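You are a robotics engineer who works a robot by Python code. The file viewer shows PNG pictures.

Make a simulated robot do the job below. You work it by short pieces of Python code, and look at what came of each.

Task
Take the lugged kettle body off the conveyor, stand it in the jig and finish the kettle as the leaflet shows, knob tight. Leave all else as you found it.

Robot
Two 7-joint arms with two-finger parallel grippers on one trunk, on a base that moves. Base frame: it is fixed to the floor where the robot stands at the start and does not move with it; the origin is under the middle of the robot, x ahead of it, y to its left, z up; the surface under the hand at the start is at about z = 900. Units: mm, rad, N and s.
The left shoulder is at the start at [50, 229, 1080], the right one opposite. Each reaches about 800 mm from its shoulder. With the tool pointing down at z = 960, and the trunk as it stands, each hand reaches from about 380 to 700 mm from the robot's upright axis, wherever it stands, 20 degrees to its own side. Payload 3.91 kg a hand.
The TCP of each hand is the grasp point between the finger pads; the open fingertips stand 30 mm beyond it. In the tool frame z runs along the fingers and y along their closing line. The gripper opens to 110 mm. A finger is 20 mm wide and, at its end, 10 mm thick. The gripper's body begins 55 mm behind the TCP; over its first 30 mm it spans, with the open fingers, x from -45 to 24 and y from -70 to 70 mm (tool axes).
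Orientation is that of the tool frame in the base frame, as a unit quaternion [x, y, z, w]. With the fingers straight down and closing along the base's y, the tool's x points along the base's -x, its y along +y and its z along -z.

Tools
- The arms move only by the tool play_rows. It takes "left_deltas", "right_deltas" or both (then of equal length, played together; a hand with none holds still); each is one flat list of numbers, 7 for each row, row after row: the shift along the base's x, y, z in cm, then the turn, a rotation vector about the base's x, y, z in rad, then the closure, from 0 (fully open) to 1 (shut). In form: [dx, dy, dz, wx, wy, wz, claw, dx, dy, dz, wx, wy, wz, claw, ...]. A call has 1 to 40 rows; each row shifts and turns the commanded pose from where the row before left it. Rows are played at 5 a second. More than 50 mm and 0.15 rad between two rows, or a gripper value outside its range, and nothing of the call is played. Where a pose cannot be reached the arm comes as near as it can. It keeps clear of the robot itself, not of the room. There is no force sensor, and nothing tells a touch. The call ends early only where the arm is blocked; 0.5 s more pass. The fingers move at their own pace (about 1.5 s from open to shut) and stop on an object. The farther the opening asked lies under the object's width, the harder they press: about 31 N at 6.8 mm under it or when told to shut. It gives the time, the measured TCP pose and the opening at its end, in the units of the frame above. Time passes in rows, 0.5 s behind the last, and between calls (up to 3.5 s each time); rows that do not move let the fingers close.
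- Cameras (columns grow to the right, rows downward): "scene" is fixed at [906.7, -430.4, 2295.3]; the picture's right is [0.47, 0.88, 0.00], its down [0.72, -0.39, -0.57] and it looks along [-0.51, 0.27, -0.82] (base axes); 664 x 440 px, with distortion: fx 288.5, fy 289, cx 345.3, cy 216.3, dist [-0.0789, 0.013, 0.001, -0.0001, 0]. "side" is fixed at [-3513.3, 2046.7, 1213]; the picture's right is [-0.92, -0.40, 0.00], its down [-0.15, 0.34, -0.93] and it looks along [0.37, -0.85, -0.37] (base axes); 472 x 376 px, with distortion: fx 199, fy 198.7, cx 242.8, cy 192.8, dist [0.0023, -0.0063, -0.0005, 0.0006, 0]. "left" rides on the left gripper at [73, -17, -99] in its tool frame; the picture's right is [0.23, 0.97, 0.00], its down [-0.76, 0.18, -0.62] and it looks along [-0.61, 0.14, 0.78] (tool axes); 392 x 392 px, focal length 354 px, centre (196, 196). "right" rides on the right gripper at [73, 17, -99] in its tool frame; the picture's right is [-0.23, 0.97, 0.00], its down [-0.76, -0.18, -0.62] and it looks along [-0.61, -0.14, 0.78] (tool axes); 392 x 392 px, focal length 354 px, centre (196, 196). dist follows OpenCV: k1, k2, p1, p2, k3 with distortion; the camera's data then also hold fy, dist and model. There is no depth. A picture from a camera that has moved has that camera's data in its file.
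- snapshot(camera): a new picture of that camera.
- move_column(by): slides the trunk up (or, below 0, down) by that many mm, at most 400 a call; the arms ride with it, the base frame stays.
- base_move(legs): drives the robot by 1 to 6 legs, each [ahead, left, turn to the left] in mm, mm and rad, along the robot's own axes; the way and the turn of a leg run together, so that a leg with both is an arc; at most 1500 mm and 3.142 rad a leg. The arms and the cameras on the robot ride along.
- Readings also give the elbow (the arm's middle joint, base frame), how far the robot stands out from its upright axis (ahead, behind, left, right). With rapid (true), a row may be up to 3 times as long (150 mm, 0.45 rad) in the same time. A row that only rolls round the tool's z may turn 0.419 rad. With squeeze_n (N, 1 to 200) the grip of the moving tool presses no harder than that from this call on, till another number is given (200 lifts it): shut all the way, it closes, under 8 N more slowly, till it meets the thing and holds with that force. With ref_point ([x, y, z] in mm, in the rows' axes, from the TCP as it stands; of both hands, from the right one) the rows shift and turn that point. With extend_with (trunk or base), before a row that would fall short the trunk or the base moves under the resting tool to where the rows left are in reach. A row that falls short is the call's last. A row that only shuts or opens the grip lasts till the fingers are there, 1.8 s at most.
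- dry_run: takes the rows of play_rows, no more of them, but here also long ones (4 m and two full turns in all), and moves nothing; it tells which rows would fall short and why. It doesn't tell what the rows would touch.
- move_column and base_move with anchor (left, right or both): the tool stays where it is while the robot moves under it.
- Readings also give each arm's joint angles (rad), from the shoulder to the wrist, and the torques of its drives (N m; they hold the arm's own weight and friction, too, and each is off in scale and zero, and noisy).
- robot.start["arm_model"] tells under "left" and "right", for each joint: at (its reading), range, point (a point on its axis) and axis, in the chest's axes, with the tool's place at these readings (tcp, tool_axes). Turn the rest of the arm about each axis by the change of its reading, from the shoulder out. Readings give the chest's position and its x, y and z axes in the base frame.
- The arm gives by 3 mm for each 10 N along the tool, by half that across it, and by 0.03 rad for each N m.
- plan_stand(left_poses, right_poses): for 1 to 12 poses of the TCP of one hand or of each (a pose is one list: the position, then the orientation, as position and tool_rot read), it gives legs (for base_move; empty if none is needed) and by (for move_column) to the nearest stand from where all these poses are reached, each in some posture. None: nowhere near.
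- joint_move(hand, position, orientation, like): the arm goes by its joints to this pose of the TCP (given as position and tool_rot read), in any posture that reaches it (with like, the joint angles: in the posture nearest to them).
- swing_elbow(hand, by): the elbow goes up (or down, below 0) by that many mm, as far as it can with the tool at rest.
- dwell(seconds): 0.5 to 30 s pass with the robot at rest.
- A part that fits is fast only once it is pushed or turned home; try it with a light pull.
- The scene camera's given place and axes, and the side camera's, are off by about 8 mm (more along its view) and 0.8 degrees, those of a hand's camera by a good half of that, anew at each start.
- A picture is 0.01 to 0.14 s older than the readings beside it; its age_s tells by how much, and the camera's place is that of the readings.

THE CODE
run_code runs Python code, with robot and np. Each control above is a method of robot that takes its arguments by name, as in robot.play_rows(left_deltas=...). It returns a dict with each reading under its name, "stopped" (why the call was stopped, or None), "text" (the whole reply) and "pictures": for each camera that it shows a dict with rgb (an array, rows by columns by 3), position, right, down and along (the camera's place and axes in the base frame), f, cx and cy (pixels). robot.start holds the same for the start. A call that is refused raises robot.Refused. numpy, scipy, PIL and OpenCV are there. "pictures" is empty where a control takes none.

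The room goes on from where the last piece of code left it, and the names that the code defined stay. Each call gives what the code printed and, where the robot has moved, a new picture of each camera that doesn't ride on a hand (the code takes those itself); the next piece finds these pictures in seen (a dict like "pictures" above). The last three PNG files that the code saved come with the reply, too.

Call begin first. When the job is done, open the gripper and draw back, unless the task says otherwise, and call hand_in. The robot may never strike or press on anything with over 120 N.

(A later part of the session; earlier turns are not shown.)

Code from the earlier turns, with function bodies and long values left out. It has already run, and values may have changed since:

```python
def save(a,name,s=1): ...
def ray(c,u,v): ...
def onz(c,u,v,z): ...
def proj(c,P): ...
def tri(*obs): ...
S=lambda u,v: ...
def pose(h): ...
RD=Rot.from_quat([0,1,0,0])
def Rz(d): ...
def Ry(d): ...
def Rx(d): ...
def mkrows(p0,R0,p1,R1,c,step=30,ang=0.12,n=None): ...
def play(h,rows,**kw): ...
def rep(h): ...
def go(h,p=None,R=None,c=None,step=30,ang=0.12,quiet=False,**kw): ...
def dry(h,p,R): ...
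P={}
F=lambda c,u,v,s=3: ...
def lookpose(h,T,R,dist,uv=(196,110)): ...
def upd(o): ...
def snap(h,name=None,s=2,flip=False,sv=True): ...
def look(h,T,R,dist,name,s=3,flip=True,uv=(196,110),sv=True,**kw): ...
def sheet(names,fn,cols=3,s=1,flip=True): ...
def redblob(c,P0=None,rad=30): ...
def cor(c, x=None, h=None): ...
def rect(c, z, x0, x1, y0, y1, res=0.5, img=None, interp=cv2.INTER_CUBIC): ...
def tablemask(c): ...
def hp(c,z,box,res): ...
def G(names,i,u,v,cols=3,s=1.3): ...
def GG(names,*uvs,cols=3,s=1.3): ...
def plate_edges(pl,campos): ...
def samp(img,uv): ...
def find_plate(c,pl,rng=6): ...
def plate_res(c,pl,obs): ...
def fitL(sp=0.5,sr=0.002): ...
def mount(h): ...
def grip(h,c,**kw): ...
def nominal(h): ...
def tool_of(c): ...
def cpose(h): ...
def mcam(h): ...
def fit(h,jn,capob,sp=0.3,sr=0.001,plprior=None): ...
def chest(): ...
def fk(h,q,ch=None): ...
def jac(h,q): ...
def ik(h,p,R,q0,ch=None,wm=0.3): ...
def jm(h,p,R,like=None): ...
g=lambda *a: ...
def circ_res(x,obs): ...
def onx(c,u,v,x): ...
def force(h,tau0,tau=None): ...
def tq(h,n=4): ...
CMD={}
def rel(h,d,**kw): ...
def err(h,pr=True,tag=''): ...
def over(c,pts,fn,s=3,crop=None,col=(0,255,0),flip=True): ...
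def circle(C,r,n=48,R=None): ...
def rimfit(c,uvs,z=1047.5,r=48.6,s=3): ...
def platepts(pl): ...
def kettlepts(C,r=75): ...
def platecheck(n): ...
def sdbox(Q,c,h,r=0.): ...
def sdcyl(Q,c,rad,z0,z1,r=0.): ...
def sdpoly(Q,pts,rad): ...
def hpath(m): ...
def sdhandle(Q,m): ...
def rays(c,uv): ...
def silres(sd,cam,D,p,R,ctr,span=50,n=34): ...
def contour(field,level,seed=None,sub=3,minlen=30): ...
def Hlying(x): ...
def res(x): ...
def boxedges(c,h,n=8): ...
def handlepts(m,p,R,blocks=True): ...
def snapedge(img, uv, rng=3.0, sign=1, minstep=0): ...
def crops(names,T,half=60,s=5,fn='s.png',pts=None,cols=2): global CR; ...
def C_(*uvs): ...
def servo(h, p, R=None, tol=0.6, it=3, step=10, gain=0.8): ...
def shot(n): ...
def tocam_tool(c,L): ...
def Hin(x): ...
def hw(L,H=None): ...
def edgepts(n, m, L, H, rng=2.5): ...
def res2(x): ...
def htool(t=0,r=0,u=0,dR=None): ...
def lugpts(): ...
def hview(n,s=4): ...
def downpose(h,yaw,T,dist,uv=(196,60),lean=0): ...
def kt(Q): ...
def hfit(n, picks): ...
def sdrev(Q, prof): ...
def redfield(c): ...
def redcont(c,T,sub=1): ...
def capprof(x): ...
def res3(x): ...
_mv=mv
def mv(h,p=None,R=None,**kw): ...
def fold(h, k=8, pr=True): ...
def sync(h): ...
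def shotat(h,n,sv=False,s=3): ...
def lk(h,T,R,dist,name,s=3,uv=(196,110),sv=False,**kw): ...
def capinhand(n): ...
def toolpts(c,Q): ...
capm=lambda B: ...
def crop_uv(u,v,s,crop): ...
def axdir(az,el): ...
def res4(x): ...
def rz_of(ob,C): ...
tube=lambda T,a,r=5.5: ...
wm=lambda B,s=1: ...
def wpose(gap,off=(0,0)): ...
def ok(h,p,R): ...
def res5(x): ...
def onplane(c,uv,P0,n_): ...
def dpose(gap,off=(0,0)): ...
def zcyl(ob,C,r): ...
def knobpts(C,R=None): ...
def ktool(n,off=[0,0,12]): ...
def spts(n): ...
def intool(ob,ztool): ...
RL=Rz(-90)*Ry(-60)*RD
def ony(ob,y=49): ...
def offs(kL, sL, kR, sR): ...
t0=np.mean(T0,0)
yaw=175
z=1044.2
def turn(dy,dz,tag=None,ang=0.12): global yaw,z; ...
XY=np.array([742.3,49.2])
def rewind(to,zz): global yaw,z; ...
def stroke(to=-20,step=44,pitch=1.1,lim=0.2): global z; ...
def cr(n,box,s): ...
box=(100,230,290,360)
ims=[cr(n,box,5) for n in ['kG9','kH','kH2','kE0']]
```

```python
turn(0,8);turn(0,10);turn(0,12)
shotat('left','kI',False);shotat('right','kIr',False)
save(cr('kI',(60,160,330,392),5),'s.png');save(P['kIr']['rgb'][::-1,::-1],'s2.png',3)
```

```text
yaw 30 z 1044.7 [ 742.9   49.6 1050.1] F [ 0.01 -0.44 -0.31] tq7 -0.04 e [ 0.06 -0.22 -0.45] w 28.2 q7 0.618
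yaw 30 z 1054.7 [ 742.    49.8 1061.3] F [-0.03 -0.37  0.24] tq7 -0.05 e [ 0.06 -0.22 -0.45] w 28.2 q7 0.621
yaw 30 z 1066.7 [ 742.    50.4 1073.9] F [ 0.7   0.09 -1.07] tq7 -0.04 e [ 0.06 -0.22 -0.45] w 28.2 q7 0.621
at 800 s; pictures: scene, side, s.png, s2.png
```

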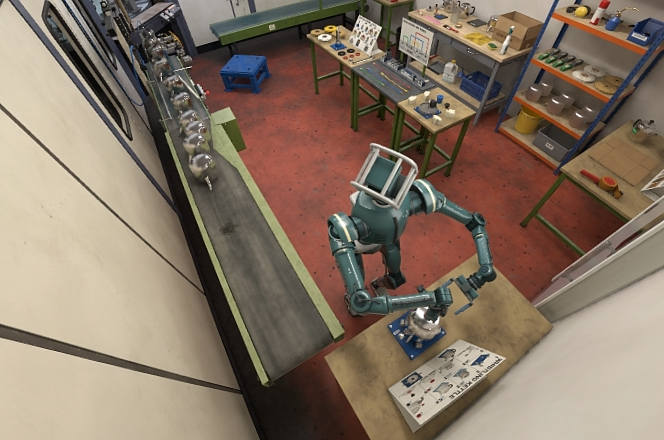

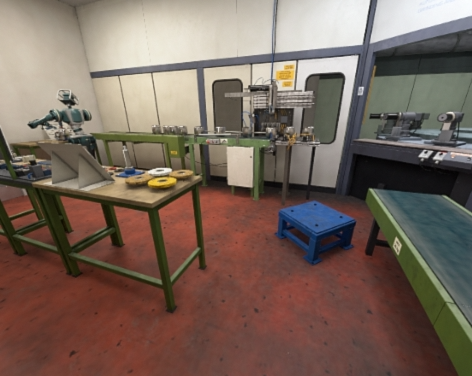

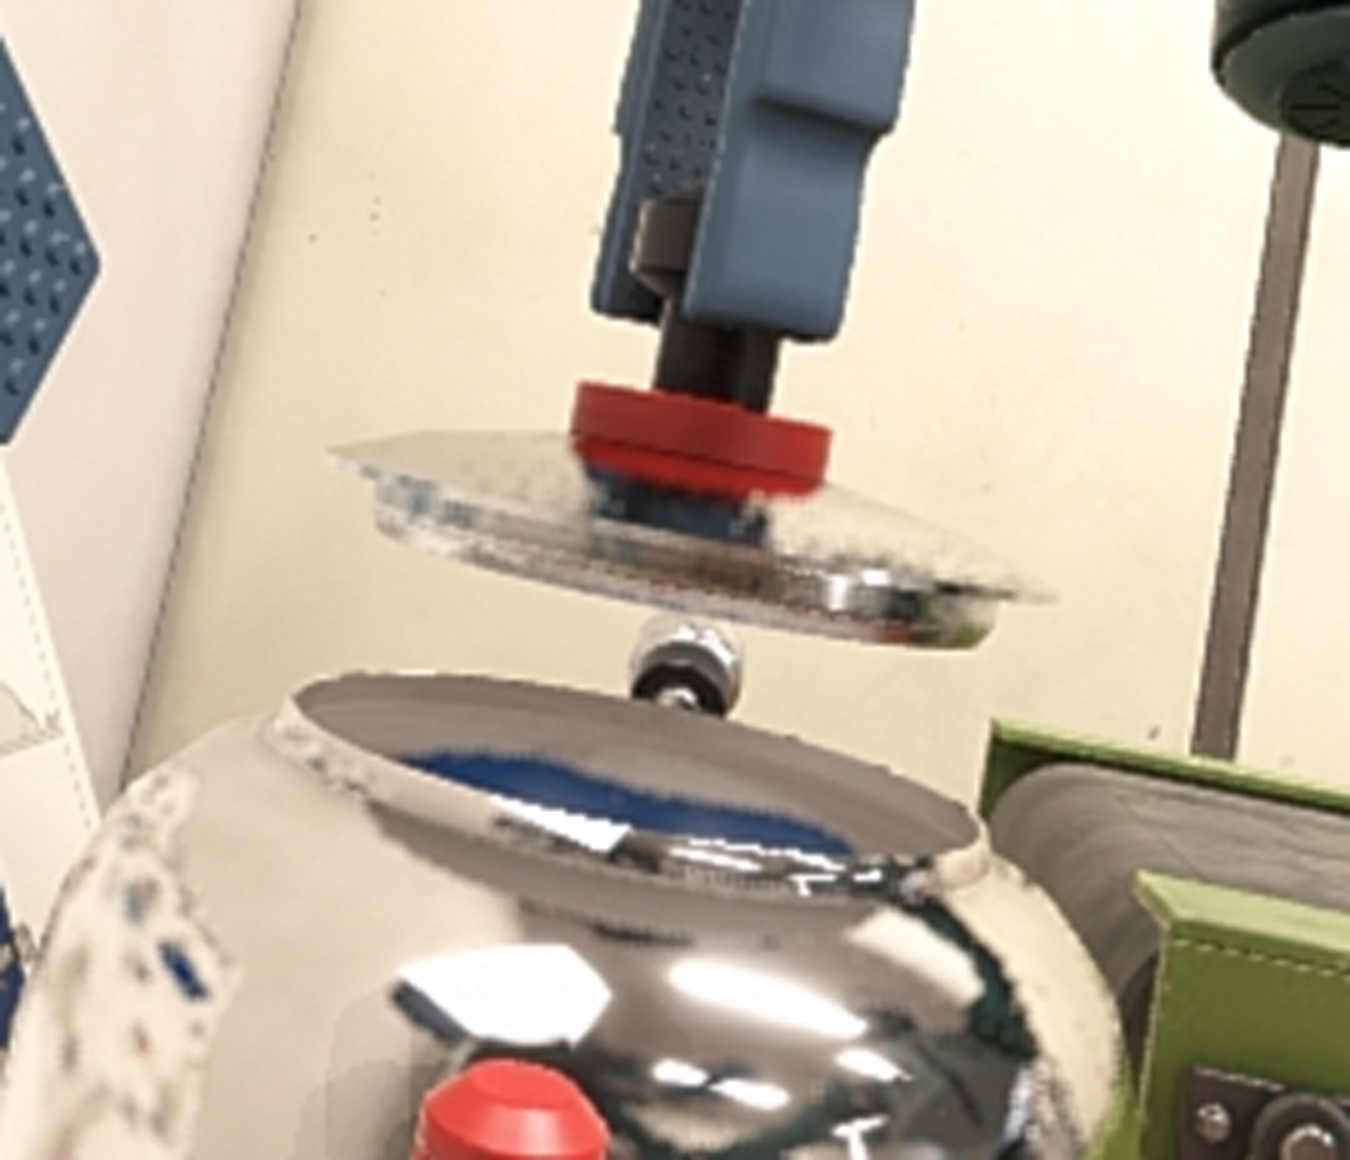

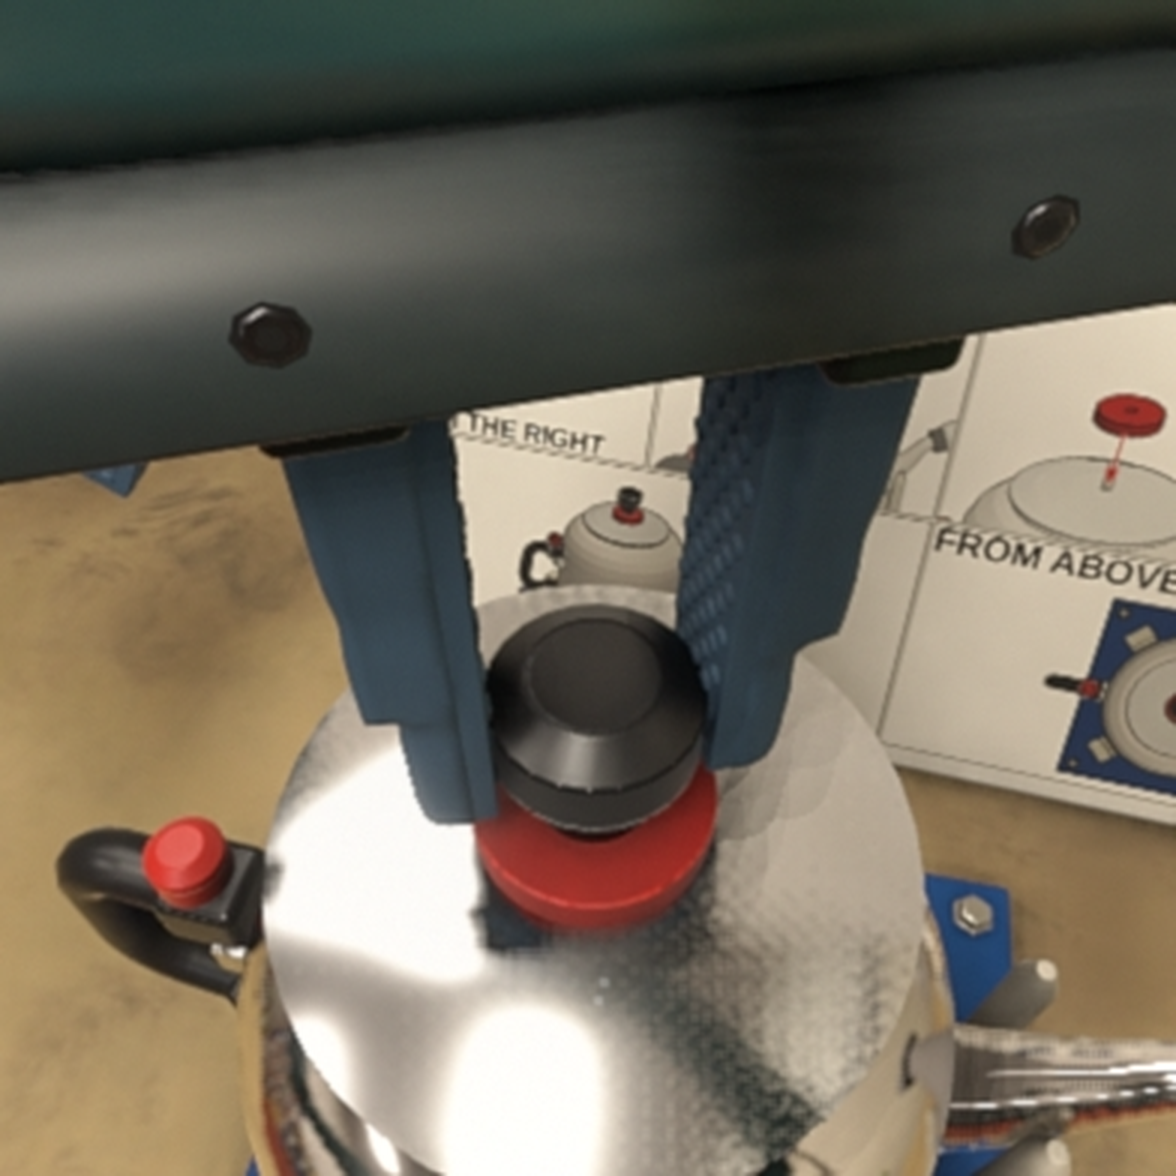

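```python
turn(0,-12);turn(0,-8);turn(0,-3)
for i in range(26):
    f,t7=turn(0,-1.0)
    if f[2]>24: break
upd(robot.dwell(seconds=1.0));print(force('right',t0))
shotat('left','kJ',False)
print('release')
turn(0,6);turn(0,4)
for i in range(9):
    f,t7=turn(0,1.0)
    if f[2]<-3.8 or z>1037: break
shotat('left','kJ2',False)
ims=[cr(n,box,5) for n in ['kJ','kJ2']]
save(np.hstack(ims),'s.png')
```

```text
yaw 30 z 1054.7 [ 740.9   48.9 1060.8] F [-0.12 -0.56  0.36] tq7 -0.04 e [ 0.06 -0.22 -0.57] w 28.2 q7 0.623
yaw 30 z 1046.7 [ 742.3   49.8 1052.2] F [ 0.25 -0.23 -0.62] tq7 -0.07 e [ 0.06 -0.22 -0.45] w 28.2 q7 0.621
yaw 30 z 1043.7 [ 741.2   48.6 1050.3] F [ 0.16 -0.21 -0.04] tq7 -0.06 e [ 0.06 -0.22 -0.57] w 28.2 q7 0.621
yaw 30 z 1042.7 [ 741.7   49.7 1048.3] F [ 0.39  0.01 -0.3 ] tq7 0.02 e [ 0.06 -0.22 -0.45] w 28.2 q7 0.62
yaw 30 z 1041.7 [ 741.7   48.7 1047.3] F [-0.1  -0.33 -0.07] tq7 -0.06 e [ 0.06 -0.22 -0.45] w 28.2 q7 0.621
yaw 30 z 1040.7 [ 741.7   48.6 1047.2] F [-0.25 -0.34  0.39] tq7 -0.05 e [ 0.06 -0.22 -0.45] w 28.2 q7 0.62
yaw 30 z 1039.7 [ 741.8   49.4 1045.4] F [-0.12 -0.27 -0.11] tq7 -0.04 e [ 0.14 -0.08 -0.68] w 28.2 q7 0.62
yaw 30 z 1038.7 [ 743.   49. 1044.] F [0.71 0.21 0.01] tq7 -0.03 e [ 0.17 -0.19 -0.68] w 28.2 q7 0.62
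yaw 30 z 1037.7 [ 743.3   49.1 1043.6] F [1.33 0.47 1.47] tq7 -0.09 e [ 0.17 -0.19 -0.82] w 28.2 q7 0.62
yaw 30 z 1036.7 [ 743.3   49.2 1043.5] F [ 2.61 -0.27  3.06] tq7 0.04 e [ 0.06 -0.22 -0.82] w 28.2 q7 0.62
yaw 30 z 1035.7 [ 741.4   49.9 1041. ] F [ 3.22 -0.17 -0.91] tq7 0.02 e [ 0.09 -0.33 -0.57] w 28.3 q7 0.621
yaw 30 z 1034.7 [ 741.4   49.9 1041. ] F [ 3.19  0.22 -0.5 ] tq7 0.01 e [ 0.09 -0.33 -0.57] w 28.2 q7 0.621
yaw 30 z 1033.7 [ 741.4   49.5 1041. ] F [2.32 0.96 0.17] tq7 0.02 e [ 0.28 -0.16 -0.34] w 28.2 q7 0.618
yaw 30 z 1032.7 [ 741.1   49.8 1041. ] F [2.55 1.58 2.53] tq7 -0.02 e [ 0.28 -0.16 -0.34] w 28.2 q7 0.618
yaw 30 z 1031.7 [ 741.5   50.2 1040.9] F [2.28 0.86 3.89] tq7 0.03 e [ 0.06 -0.22 -0.71] w 28.2 q7 0.618
yaw 30 z 1030.7 [ 744.    49.4 1039.2] F [2.68 0.55 5.79] tq7 -0.07 e [ 0.03 -0.11 -0.71] w 28.2 q7 0.614
yaw 30 z 1029.7 [ 743.5   49.2 1039.3] F [ 2.84 -0.02  7.89] tq7 -0.01 e [-0.02 -0.36 -0.71] w 28.2 q7 0.62
yaw 30 z 1028.7 [ 743.6   49.2 1039.3] F [3.26 0.15 7.6 ] tq7 -0.01 e [-0.16 -0.28 -0.68] w 28.2 q7 0.618
yaw 30 z 1027.7 [ 744.1   49.6 1039. ] F [ 2.11 -0.82 10.73] tq7 0.01 e [-0.02 -0.36 -0.68] w 28.2 q7 0.614
yaw 30 z 1026.7 [ 744.    49.5 1039.1] F [ 3.4  -0.31 11.07] tq7 0.07 e [-0.24 -0.42 -0.45] w 28.2 q7 0.616
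yaw 30 z 1025.7 [ 743.9   49.5 1039. ] F [ 3.93 -0.9  14.33] tq7 0.1 e [-0.1  -0.5  -0.57] w 28.2 q7 0.616
yaw 30 z 1024.7 [ 744.    49.5 1039. ] F [ 3.02 -0.59 17.03] tq7 0.01 e [ 0.01 -0.47 -0.57] w 28.2 q7 0.616
yaw 30 z 1023.7 [ 744.    49.5 1039. ] F [ 3.14 -1.36 18.68] tq7 0.0 e [ 0.01 -0.47 -0.57] w 28.2 q7 0.614
yaw 30 z 1022.7 [ 743.9   49.5 1039. ] F [ 2.77 -1.68 20.1 ] tq7 0.03 e [ 0.18 -0.66 -0.45] w 28.2 q7 0.614
yaw 30 z 1021.7 [ 743.9   49.5 1039. ] F [ 3.34 -1.01 19.57] tq7 0.08 e [ 0.18 -0.66 -0.45] w 28.2 q7 0.614
yaw 30 z 1020.7 [ 743.9   49.5 1039. ] F [ 2.59 -1.72 21.96] tq7 0.02 e [ 0.18 -0.66 -0.45] w 28.2 q7 0.614
yaw 30 z 1019.7 [ 744.    49.4 1038.9] F [ 0.93 -1.72 25.25] tq7 -0.01 e [ 0.32 -0.75 -0.45] w 28.2 q7 0.613
[ 1.23 -1.34 24.3 ]
release
yaw 30 z 1025.7 [ 744.    49.4 1038.9] F [ 1.72  0.42 13.09] tq7 0.01 e [ 0.29 -0.63 -0.45] w 28.2 q7 0.614
yaw 30 z 1029.7 [ 743.9   49.4 1039. ] F [3.78 1.26 5.93] tq7 0.04 e [ 0.26 -0.52 -0.57] w 28.2 q7 0.618
yaw 30 z 1030.7 [ 744.    49.3 1039. ] F [2.62 1.95 4.13] tq7 0.03 e [ 0.34 -0.38 -0.57] w 28.2 q7 0.616
yaw 30 z 1031.7 [ 744.    49.3 1039. ] F [2.26 1.66 4.63] tq7 -0.06 e [ 0.45 -0.35 -0.68] w 28.2 q7 0.616
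yaw 30 z 1032.7 [ 744.    49.3 1039. ] F [2.85 2.76 0.65] tq7 0.04 e [ 0.56 -0.32 -0.68] w 28.2 q7 0.616
yaw 30 z 1033.7 [ 743.8   49.3 1039. ] F [ 4.57  3.1  -0.46] tq7 0.1 e [ 0.45 -0.35 -0.45] w 28.2 q7 0.616
yaw 30 z 1034.7 [ 743.9   49.  1039. ] F [ 3.37  3.36 -2.04] tq7 0.07 e [ 0.42 -0.24 -0.45] w 28.2 q7 0.614
yaw 30 z 1035.7 [ 742.4   47.8 1039.9] F [ 2.4   2.72 -4.1 ] tq7 0.06 e [ 0.39 -0.13 -0.45] w 28.2 q7 0.614
at 816 s; pictures: scene, side, s.png
```

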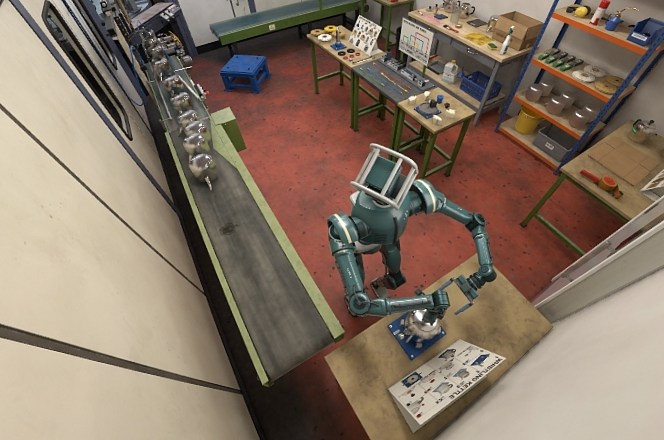

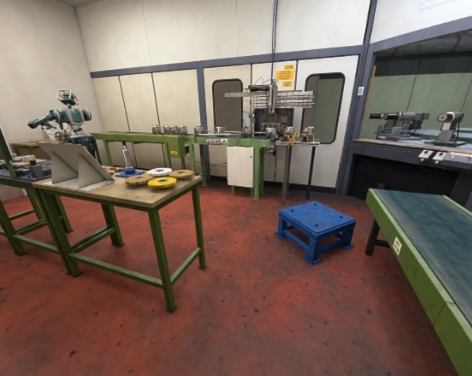

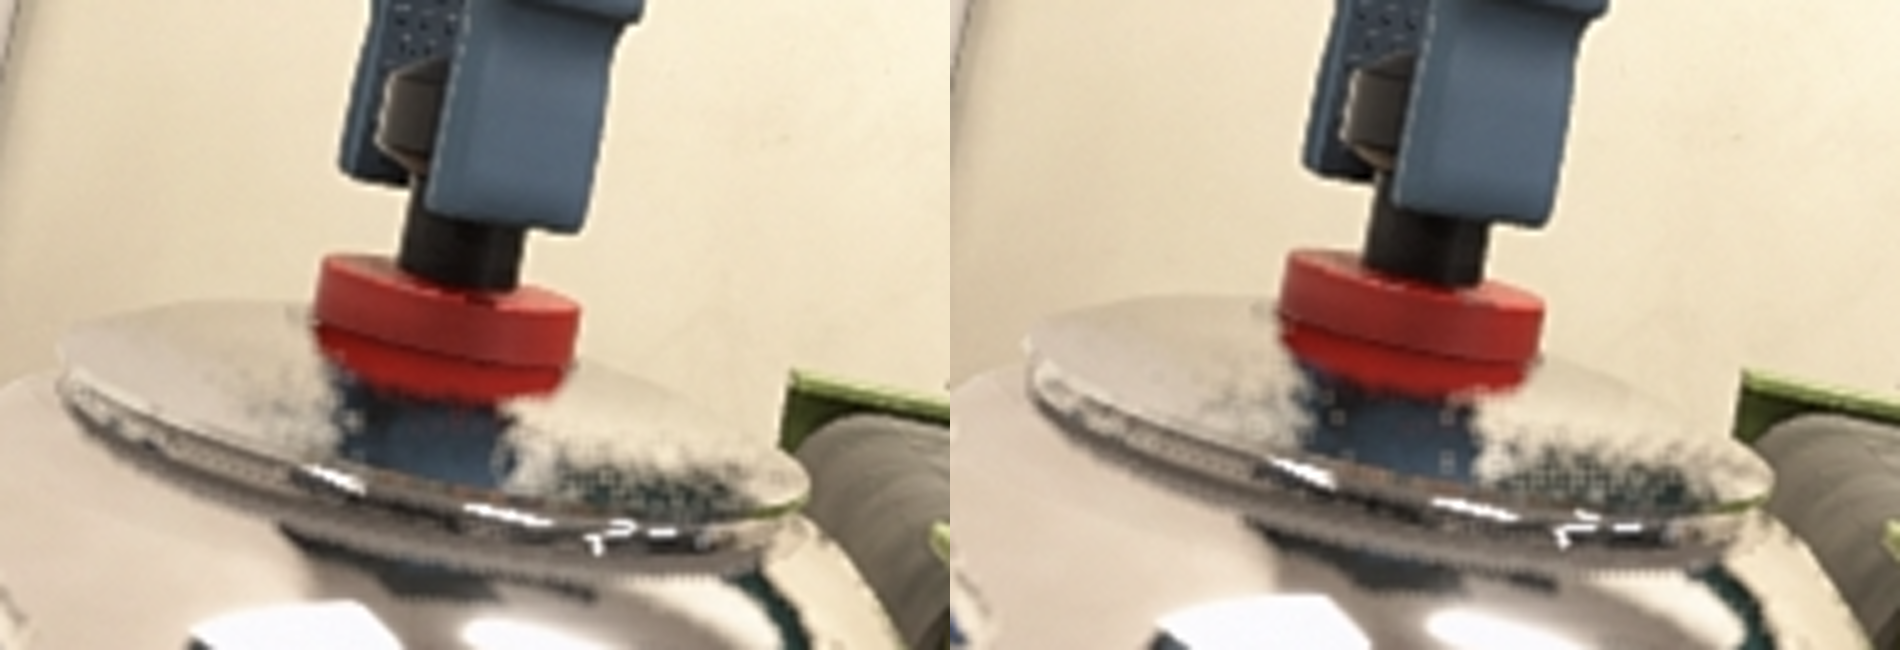

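```python
turn(0,-2.6)
XY=XY+[0.6,0.5];turn(0,0)
y_start=yaw
for i in range(30):
    f,t7=turn(-0.3,0)
    if t7>0.19: break
print('turned',y_start-yaw)
shotat('left','kK',False)
```

```text
yaw 30 z 1033.1 [ 742.3   48.1 1040. ] F [ 2.26  0.47 -0.59] tq7 0.08 e [ 0.28 -0.16 -0.45] w 28.2 q7 0.614
yaw 30 z 1033.1 [ 742.6   48.1 1040. ] F [ 1.51 -0.47  1.86] tq7 0.02 e [ 0.39 -0.13 -0.45] w 28.2 q7 0.613
yaw 30 z 1033.1 [ 742.7   48.2 1040. ] F [2.14 0.12 2.22] tq7 0.18 e [ 0.25 -0.05 -0.38] w 28.2 q7 0.614
yaw 29 z 1033.1 [ 742.7   48.3 1040. ] F [ 1.55 -0.09  2.79] tq7 0.14 e [ 0.25 -0.05 -0.22] w 28.2 q7 0.616
yaw 29 z 1033.1 [ 743.1   49.3 1040.1] F [ 3.09 -0.38  2.76] tq7 0.24 e [ 0.39 -0.14 -0.03] w 28.2 q7 0.618
turned 0.9000000000000021
at 818 s; pictures: scene, side
```

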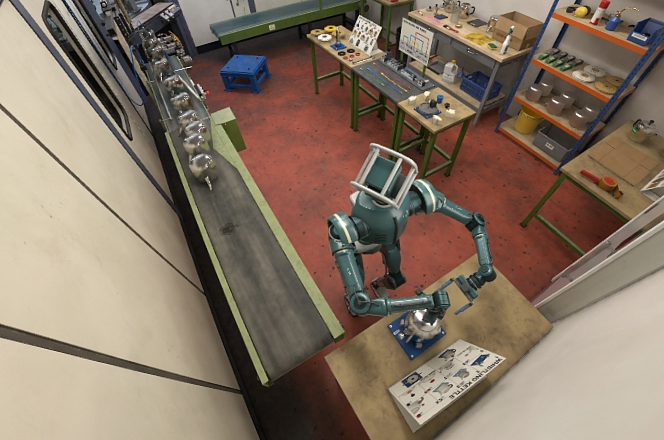

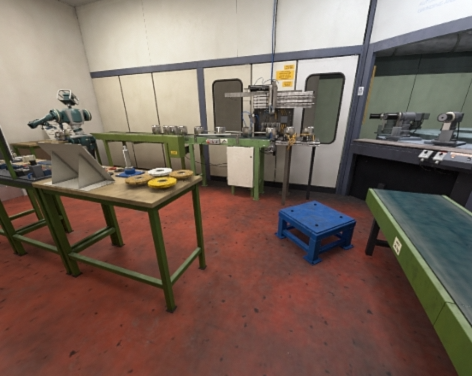

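```python
turn(1.0,0)
for i in range(5):
    f,t7=turn(0,0.8)
    if f[2]<-3.3: break
shotat('left','kL',False)
turn(0,1033.0-z)
grip('right',0.5)
_mv('right',[*XY,z+30],Rz(yaw)*RD,step=10)
sync('right')
mv('right',CMD['right'][0]+[0,0,70],None,step=20,hold=1)
shotat('left','kM',False);shotat('right','kMr',False);rep('right')
save(np.hstack([cr(n,(60,180,330,392),3.5) for n in ['kL','kM']]),'s.png');save(P['kMr']['rgb'][::-1,::-1],'s2.png',3)
```

```text
yaw 30 z 1033.1 [ 743.4   49.6 1040.2] F [ 0.78 -2.12  2.97] tq7 -0.08 e [ 0.28 -0.16 -0.55] w 28.2 q7 0.611
yaw 30 z 1033.9 [ 742.8   49.8 1040.3] F [ 1.34 -1.34  1.51] tq7 -0.05 e [ 0.2  -0.3  -0.55] w 28.2 q7 0.614
yaw 30 z 1034.7 [ 742.9   49.7 1040.2] F [ 2.26 -0.25 -2.34] tq7 -0.12 e [ 0.17 -0.19 -0.44] w 28.2 q7 0.613
yaw 30 z 1035.5 [ 742.    50.1 1041.2] F [ 0.53 -0.34 -4.71] tq7 -0.05 e [ 0.25 -0.05 -0.44] w 28.2 q7 0.613
yaw 30 z 1033.0 [ 742.3   49.8 1041.2] F [-0.69 -1.47 -0.71] tq7 -0.08 e [ 0.25 -0.05 -0.44] w 28.2 q7 0.611
right width 55.5
right p [ 742.7   49.2 1139. ] x [-0.87 -0.49 -0.  ] y [-0.49  0.87  0.  ] z [ 0.  0. -1.] w 55.5 q [ 1.71  0.23 -1.38  1.33  1.66 -1.81  0.61] t 823.4
at 823 s; pictures: scene, side, s.png, s2.png
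```

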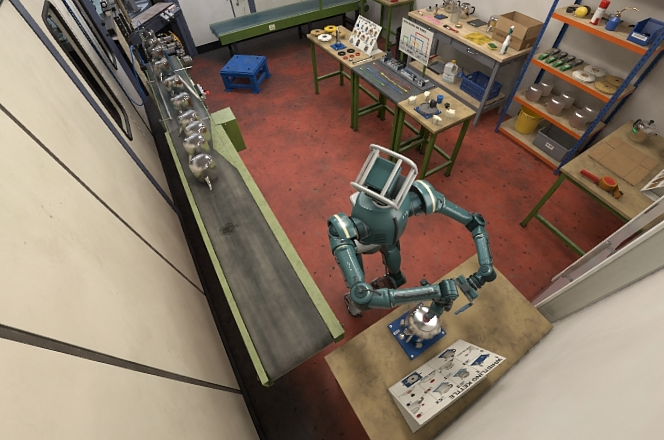

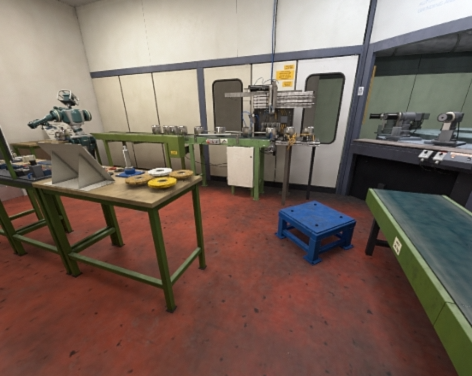

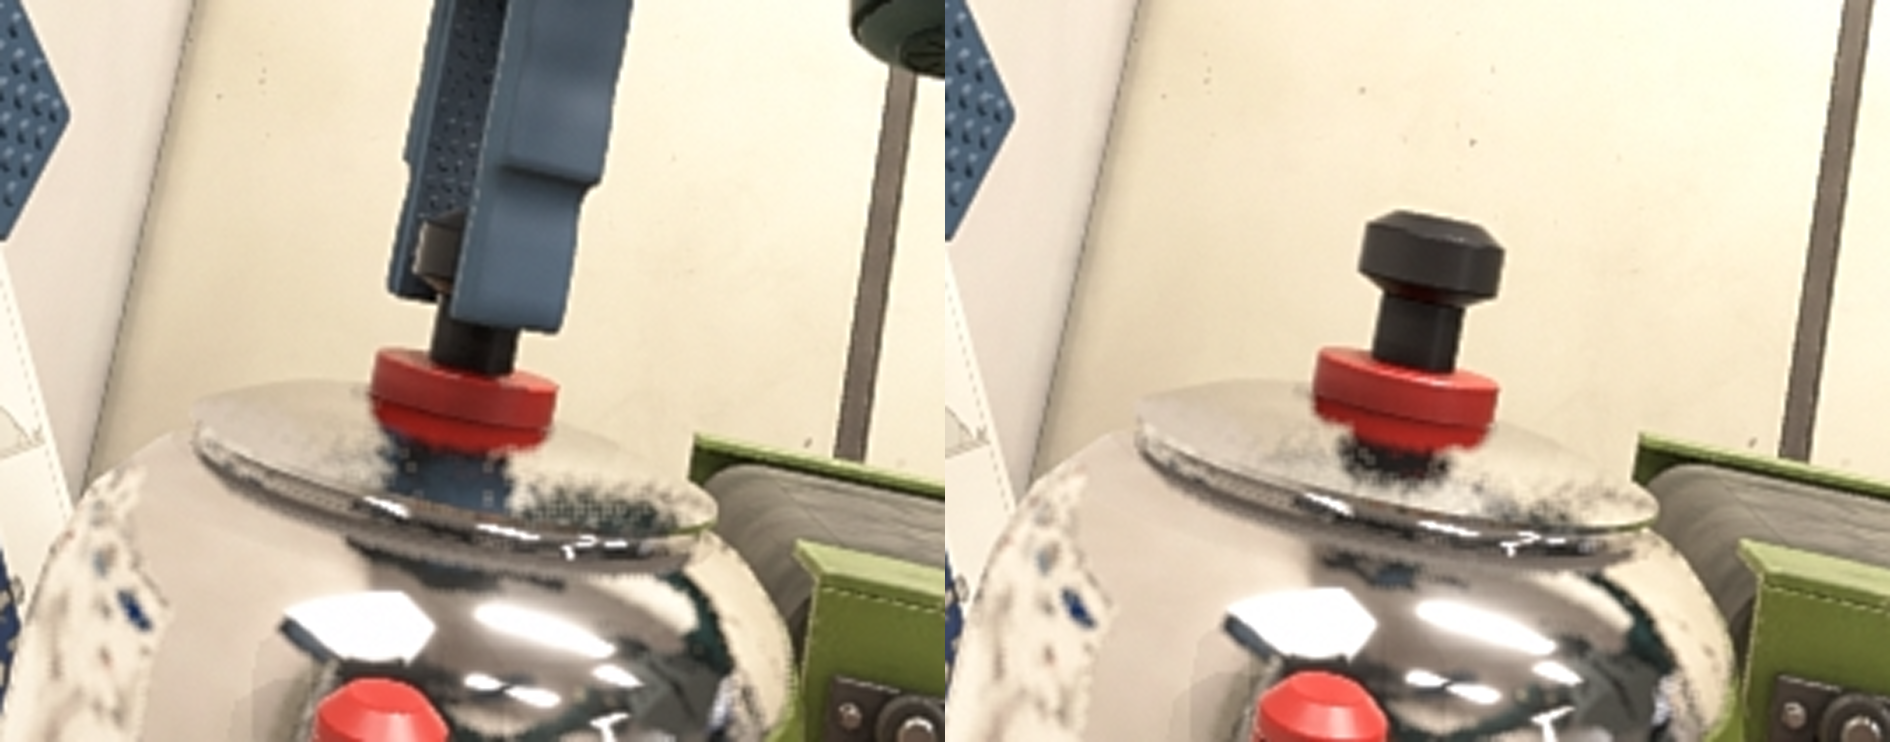

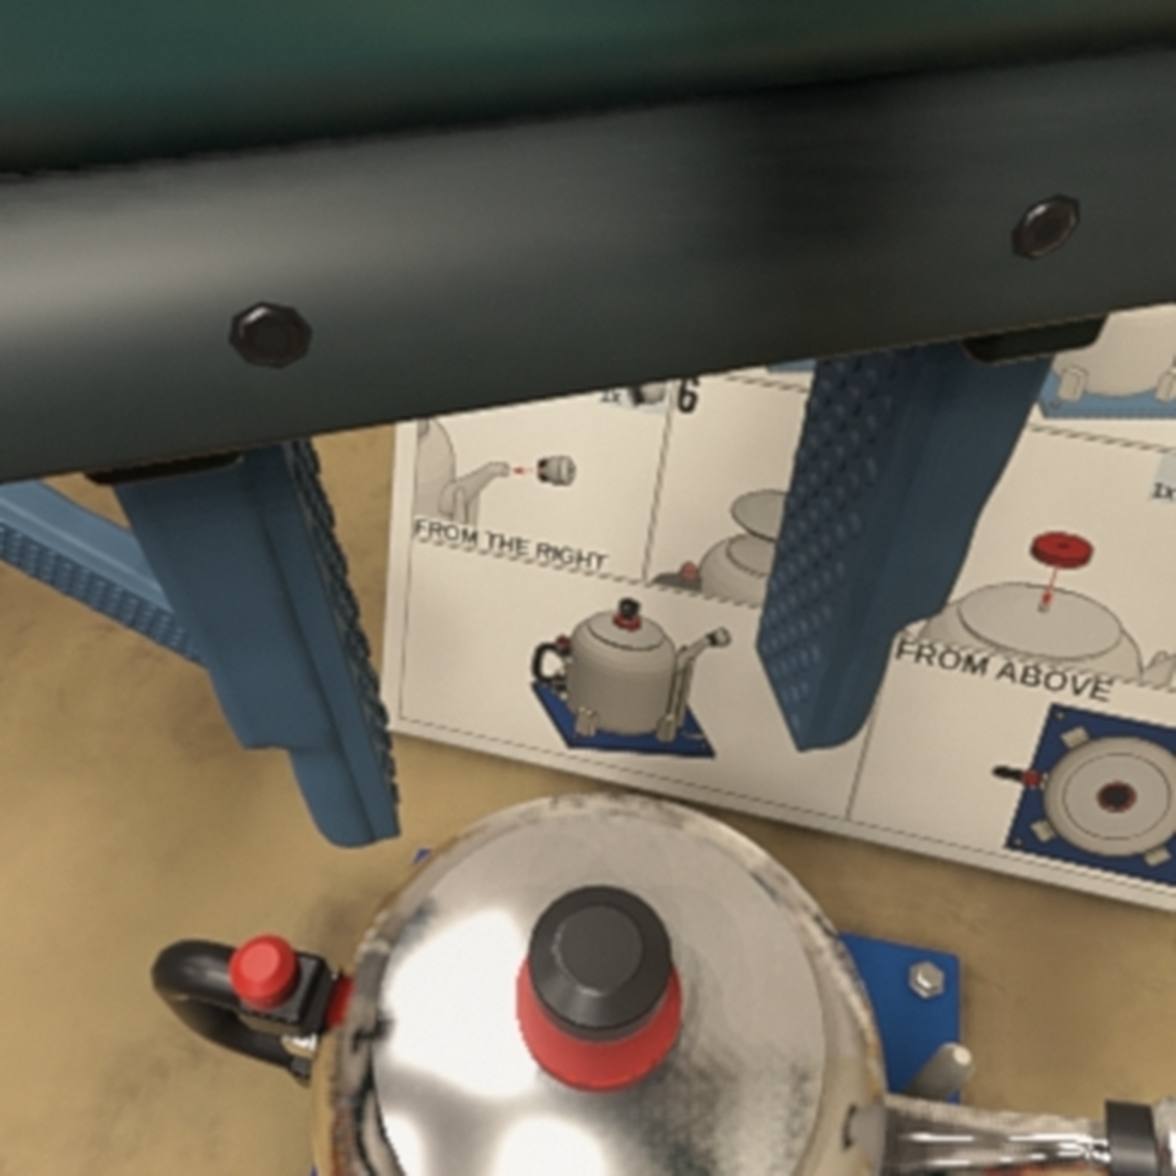

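```python
mv('left',CMD['left'][0]+[0,70,40],RL,step=25,hold=1)
mv('left',CMD['left'][0]+[0,30,-110],RL,step=20,hold=1) if ok('left',CMD['left'][0]+[0,30,-110],RL) else None
shotat('left','fl1',False);rep('left')
mv('left',CMD['left'][0]+[-20,30,200],RL,step=30,hold=1)
mv('right',[742,-60,1150],RD,c=0,hold=1)
Rv=Ry(-25)*RD
pv=lookpose('right',[742,40,920],Rv,380,(196,120));print(pv,Rv.apply([0,0,1]))
if ok('right',pv,Rv): mv('right',pv,Rv,hold=2);shotat('right','fr1',False);rep('right')
save(np.hstack([cr(n,(0,100,392,392),2.5) for n in ['fl1','fr1'] if n in P]),'s.png')
```

```text
left p [729.1 284.1 968.4] x [-0.    0.5  -0.87] y [ 1. -0. -0.] z [-0.   -0.87 -0.5 ] w 109.9 q [ 0.76  0.94 -0.84  1.49  2.15 -1.23 -1.38] t 826.2
[ 555.76   60.72 1098.62] [ 0.42  0.   -0.91]
right p [ 557.2   58.6 1102.6] x [-0.91  0.   -0.42] y [ 0.01  1.   -0.  ] z [ 0.42 -0.01 -0.91] w 109.7 q [ 1.85  0.28 -1.51  2.3   1.48 -1.69  2.  ] t 831.8
at 832 s; pictures: scene, side, s.png
```

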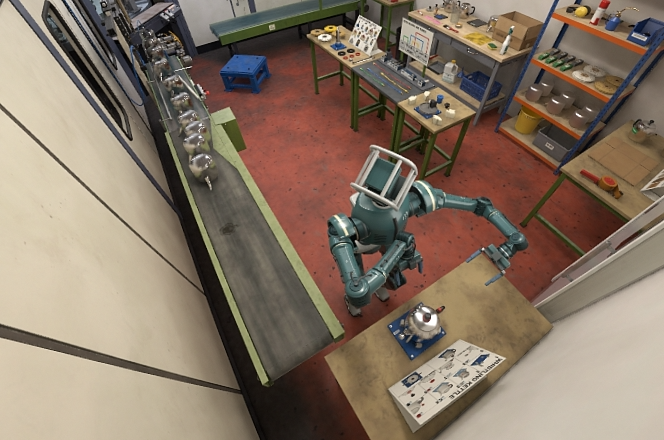

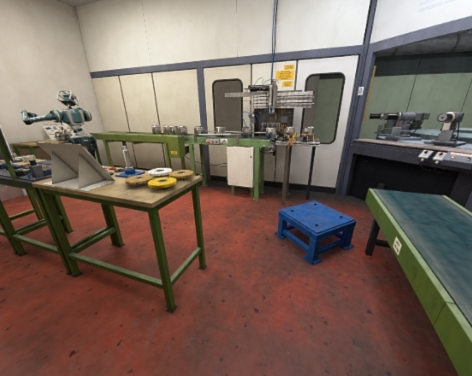

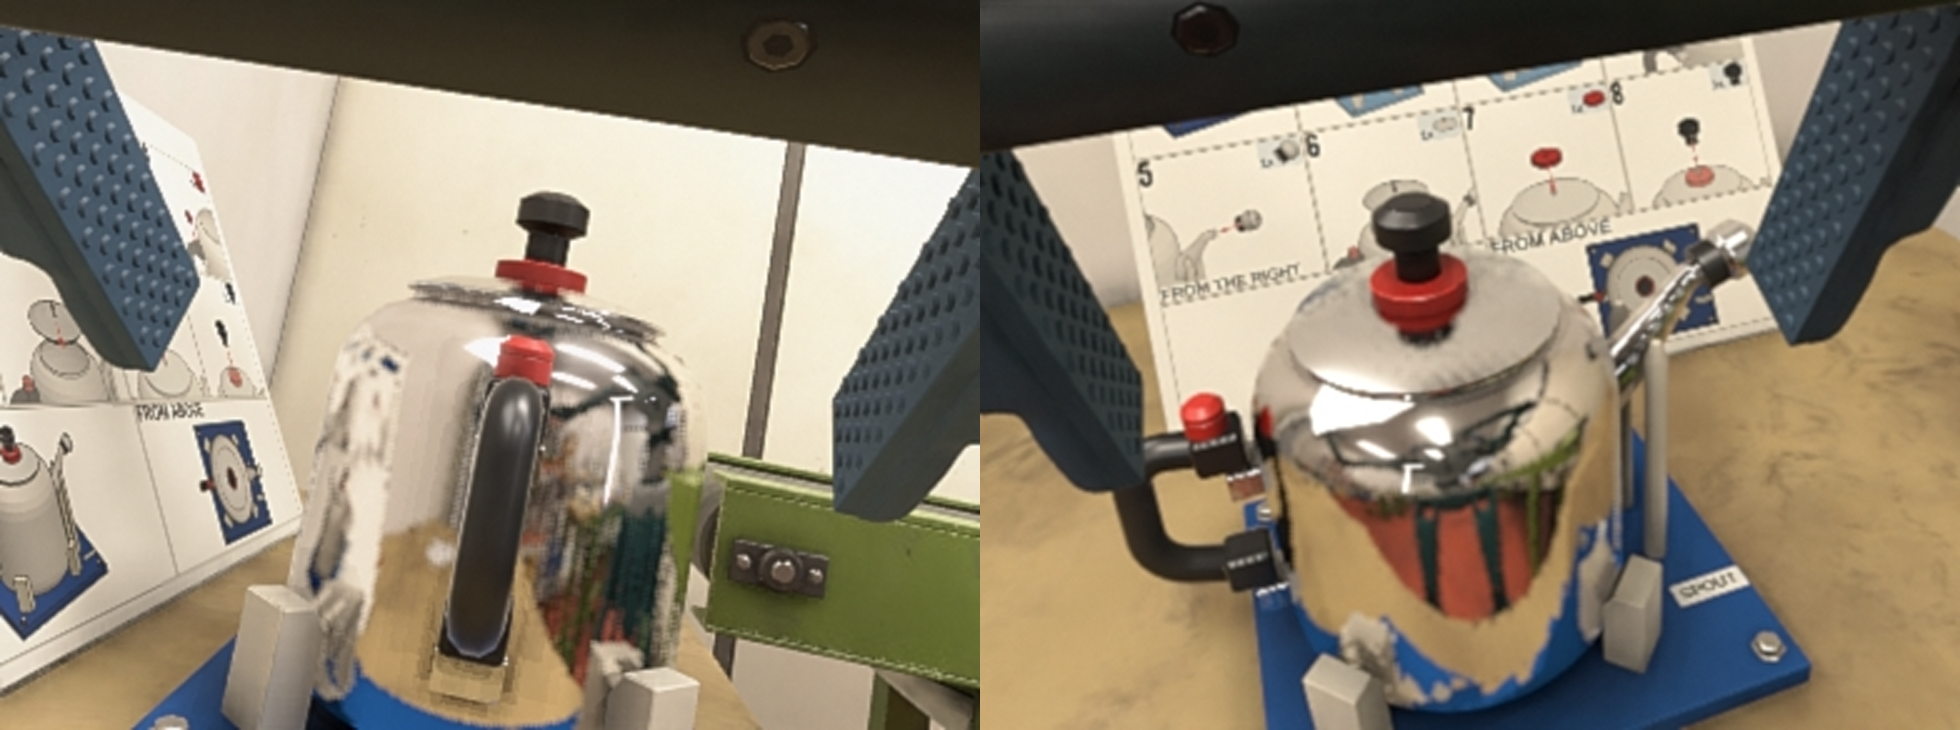

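```python
Rv2=Rz(45)*Ry(-25)*RD
pv=lookpose('right',[745,0,930],Rv2,360,(196,125));print(pv)
if ok('right',pv,Rv2): mv('right',pv,Rv2,hold=2);shotat('right','fr2',False);rep('right')
Ck=np.array([742.3,49.3,0])
pts=np.vstack([circle(Ck+[0,0,1028.8],8.5,16),circle(Ck+[0,0,998.3],19,24),circle(Ck+[0,0,981],54),circle(Ck+[0,0,835],75)])
save(np.hstack([over(P[n],pts,None,2,(0,80,392,392)) for n in ['fr1','fr2']]),'s.png')
save(cr('fr2',(60,130,340,392),4),'s2.png')
pr=[600,-170,1150]
if ok('right',pr,RD): mv('right',pr,RD,c=0,hold=2)
rep('right');rep('left')
upd(robot.dwell(seconds=2))
a=robot.start['pictures']['scene']['rgb'];b=robot.snapshot(camera='scene')['pictures']['scene']['rgb']
save(np.vstack([a,b]),'s3.png',2)
```

```text
[ 608.27 -108.83 1092.33]
right p [ 608.3 -108.7 1094.4] x [-0.64 -0.64 -0.42] y [-0.71  0.71 -0.  ] z [ 0.3   0.3  -0.91] w 109.7 q [ 1.67  1.19 -1.43  2.38  1.59 -1.31  0.42] t 833.7
right p [ 601.6 -169.3 1152.1] x [-1.  0.  0.] y [ 0.    1.   -0.01] z [-0.   -0.01 -1.  ] w 109.7 q [ 1.89  1.07 -1.46  2.11  1.92 -1.83  1.09] t 835.7
left p [ 708.2  314.3 1169.7] x [ 0.    0.5  -0.87] y [1. 0. 0.] z [ 0.   -0.87 -0.5 ] w 109.9 q [ 1.09  1.08 -0.73  1.62  2.28 -1.46 -1.  ] t 835.7
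at 838 s; pictures: scene, side, s.png, s2.png, s3.png
```

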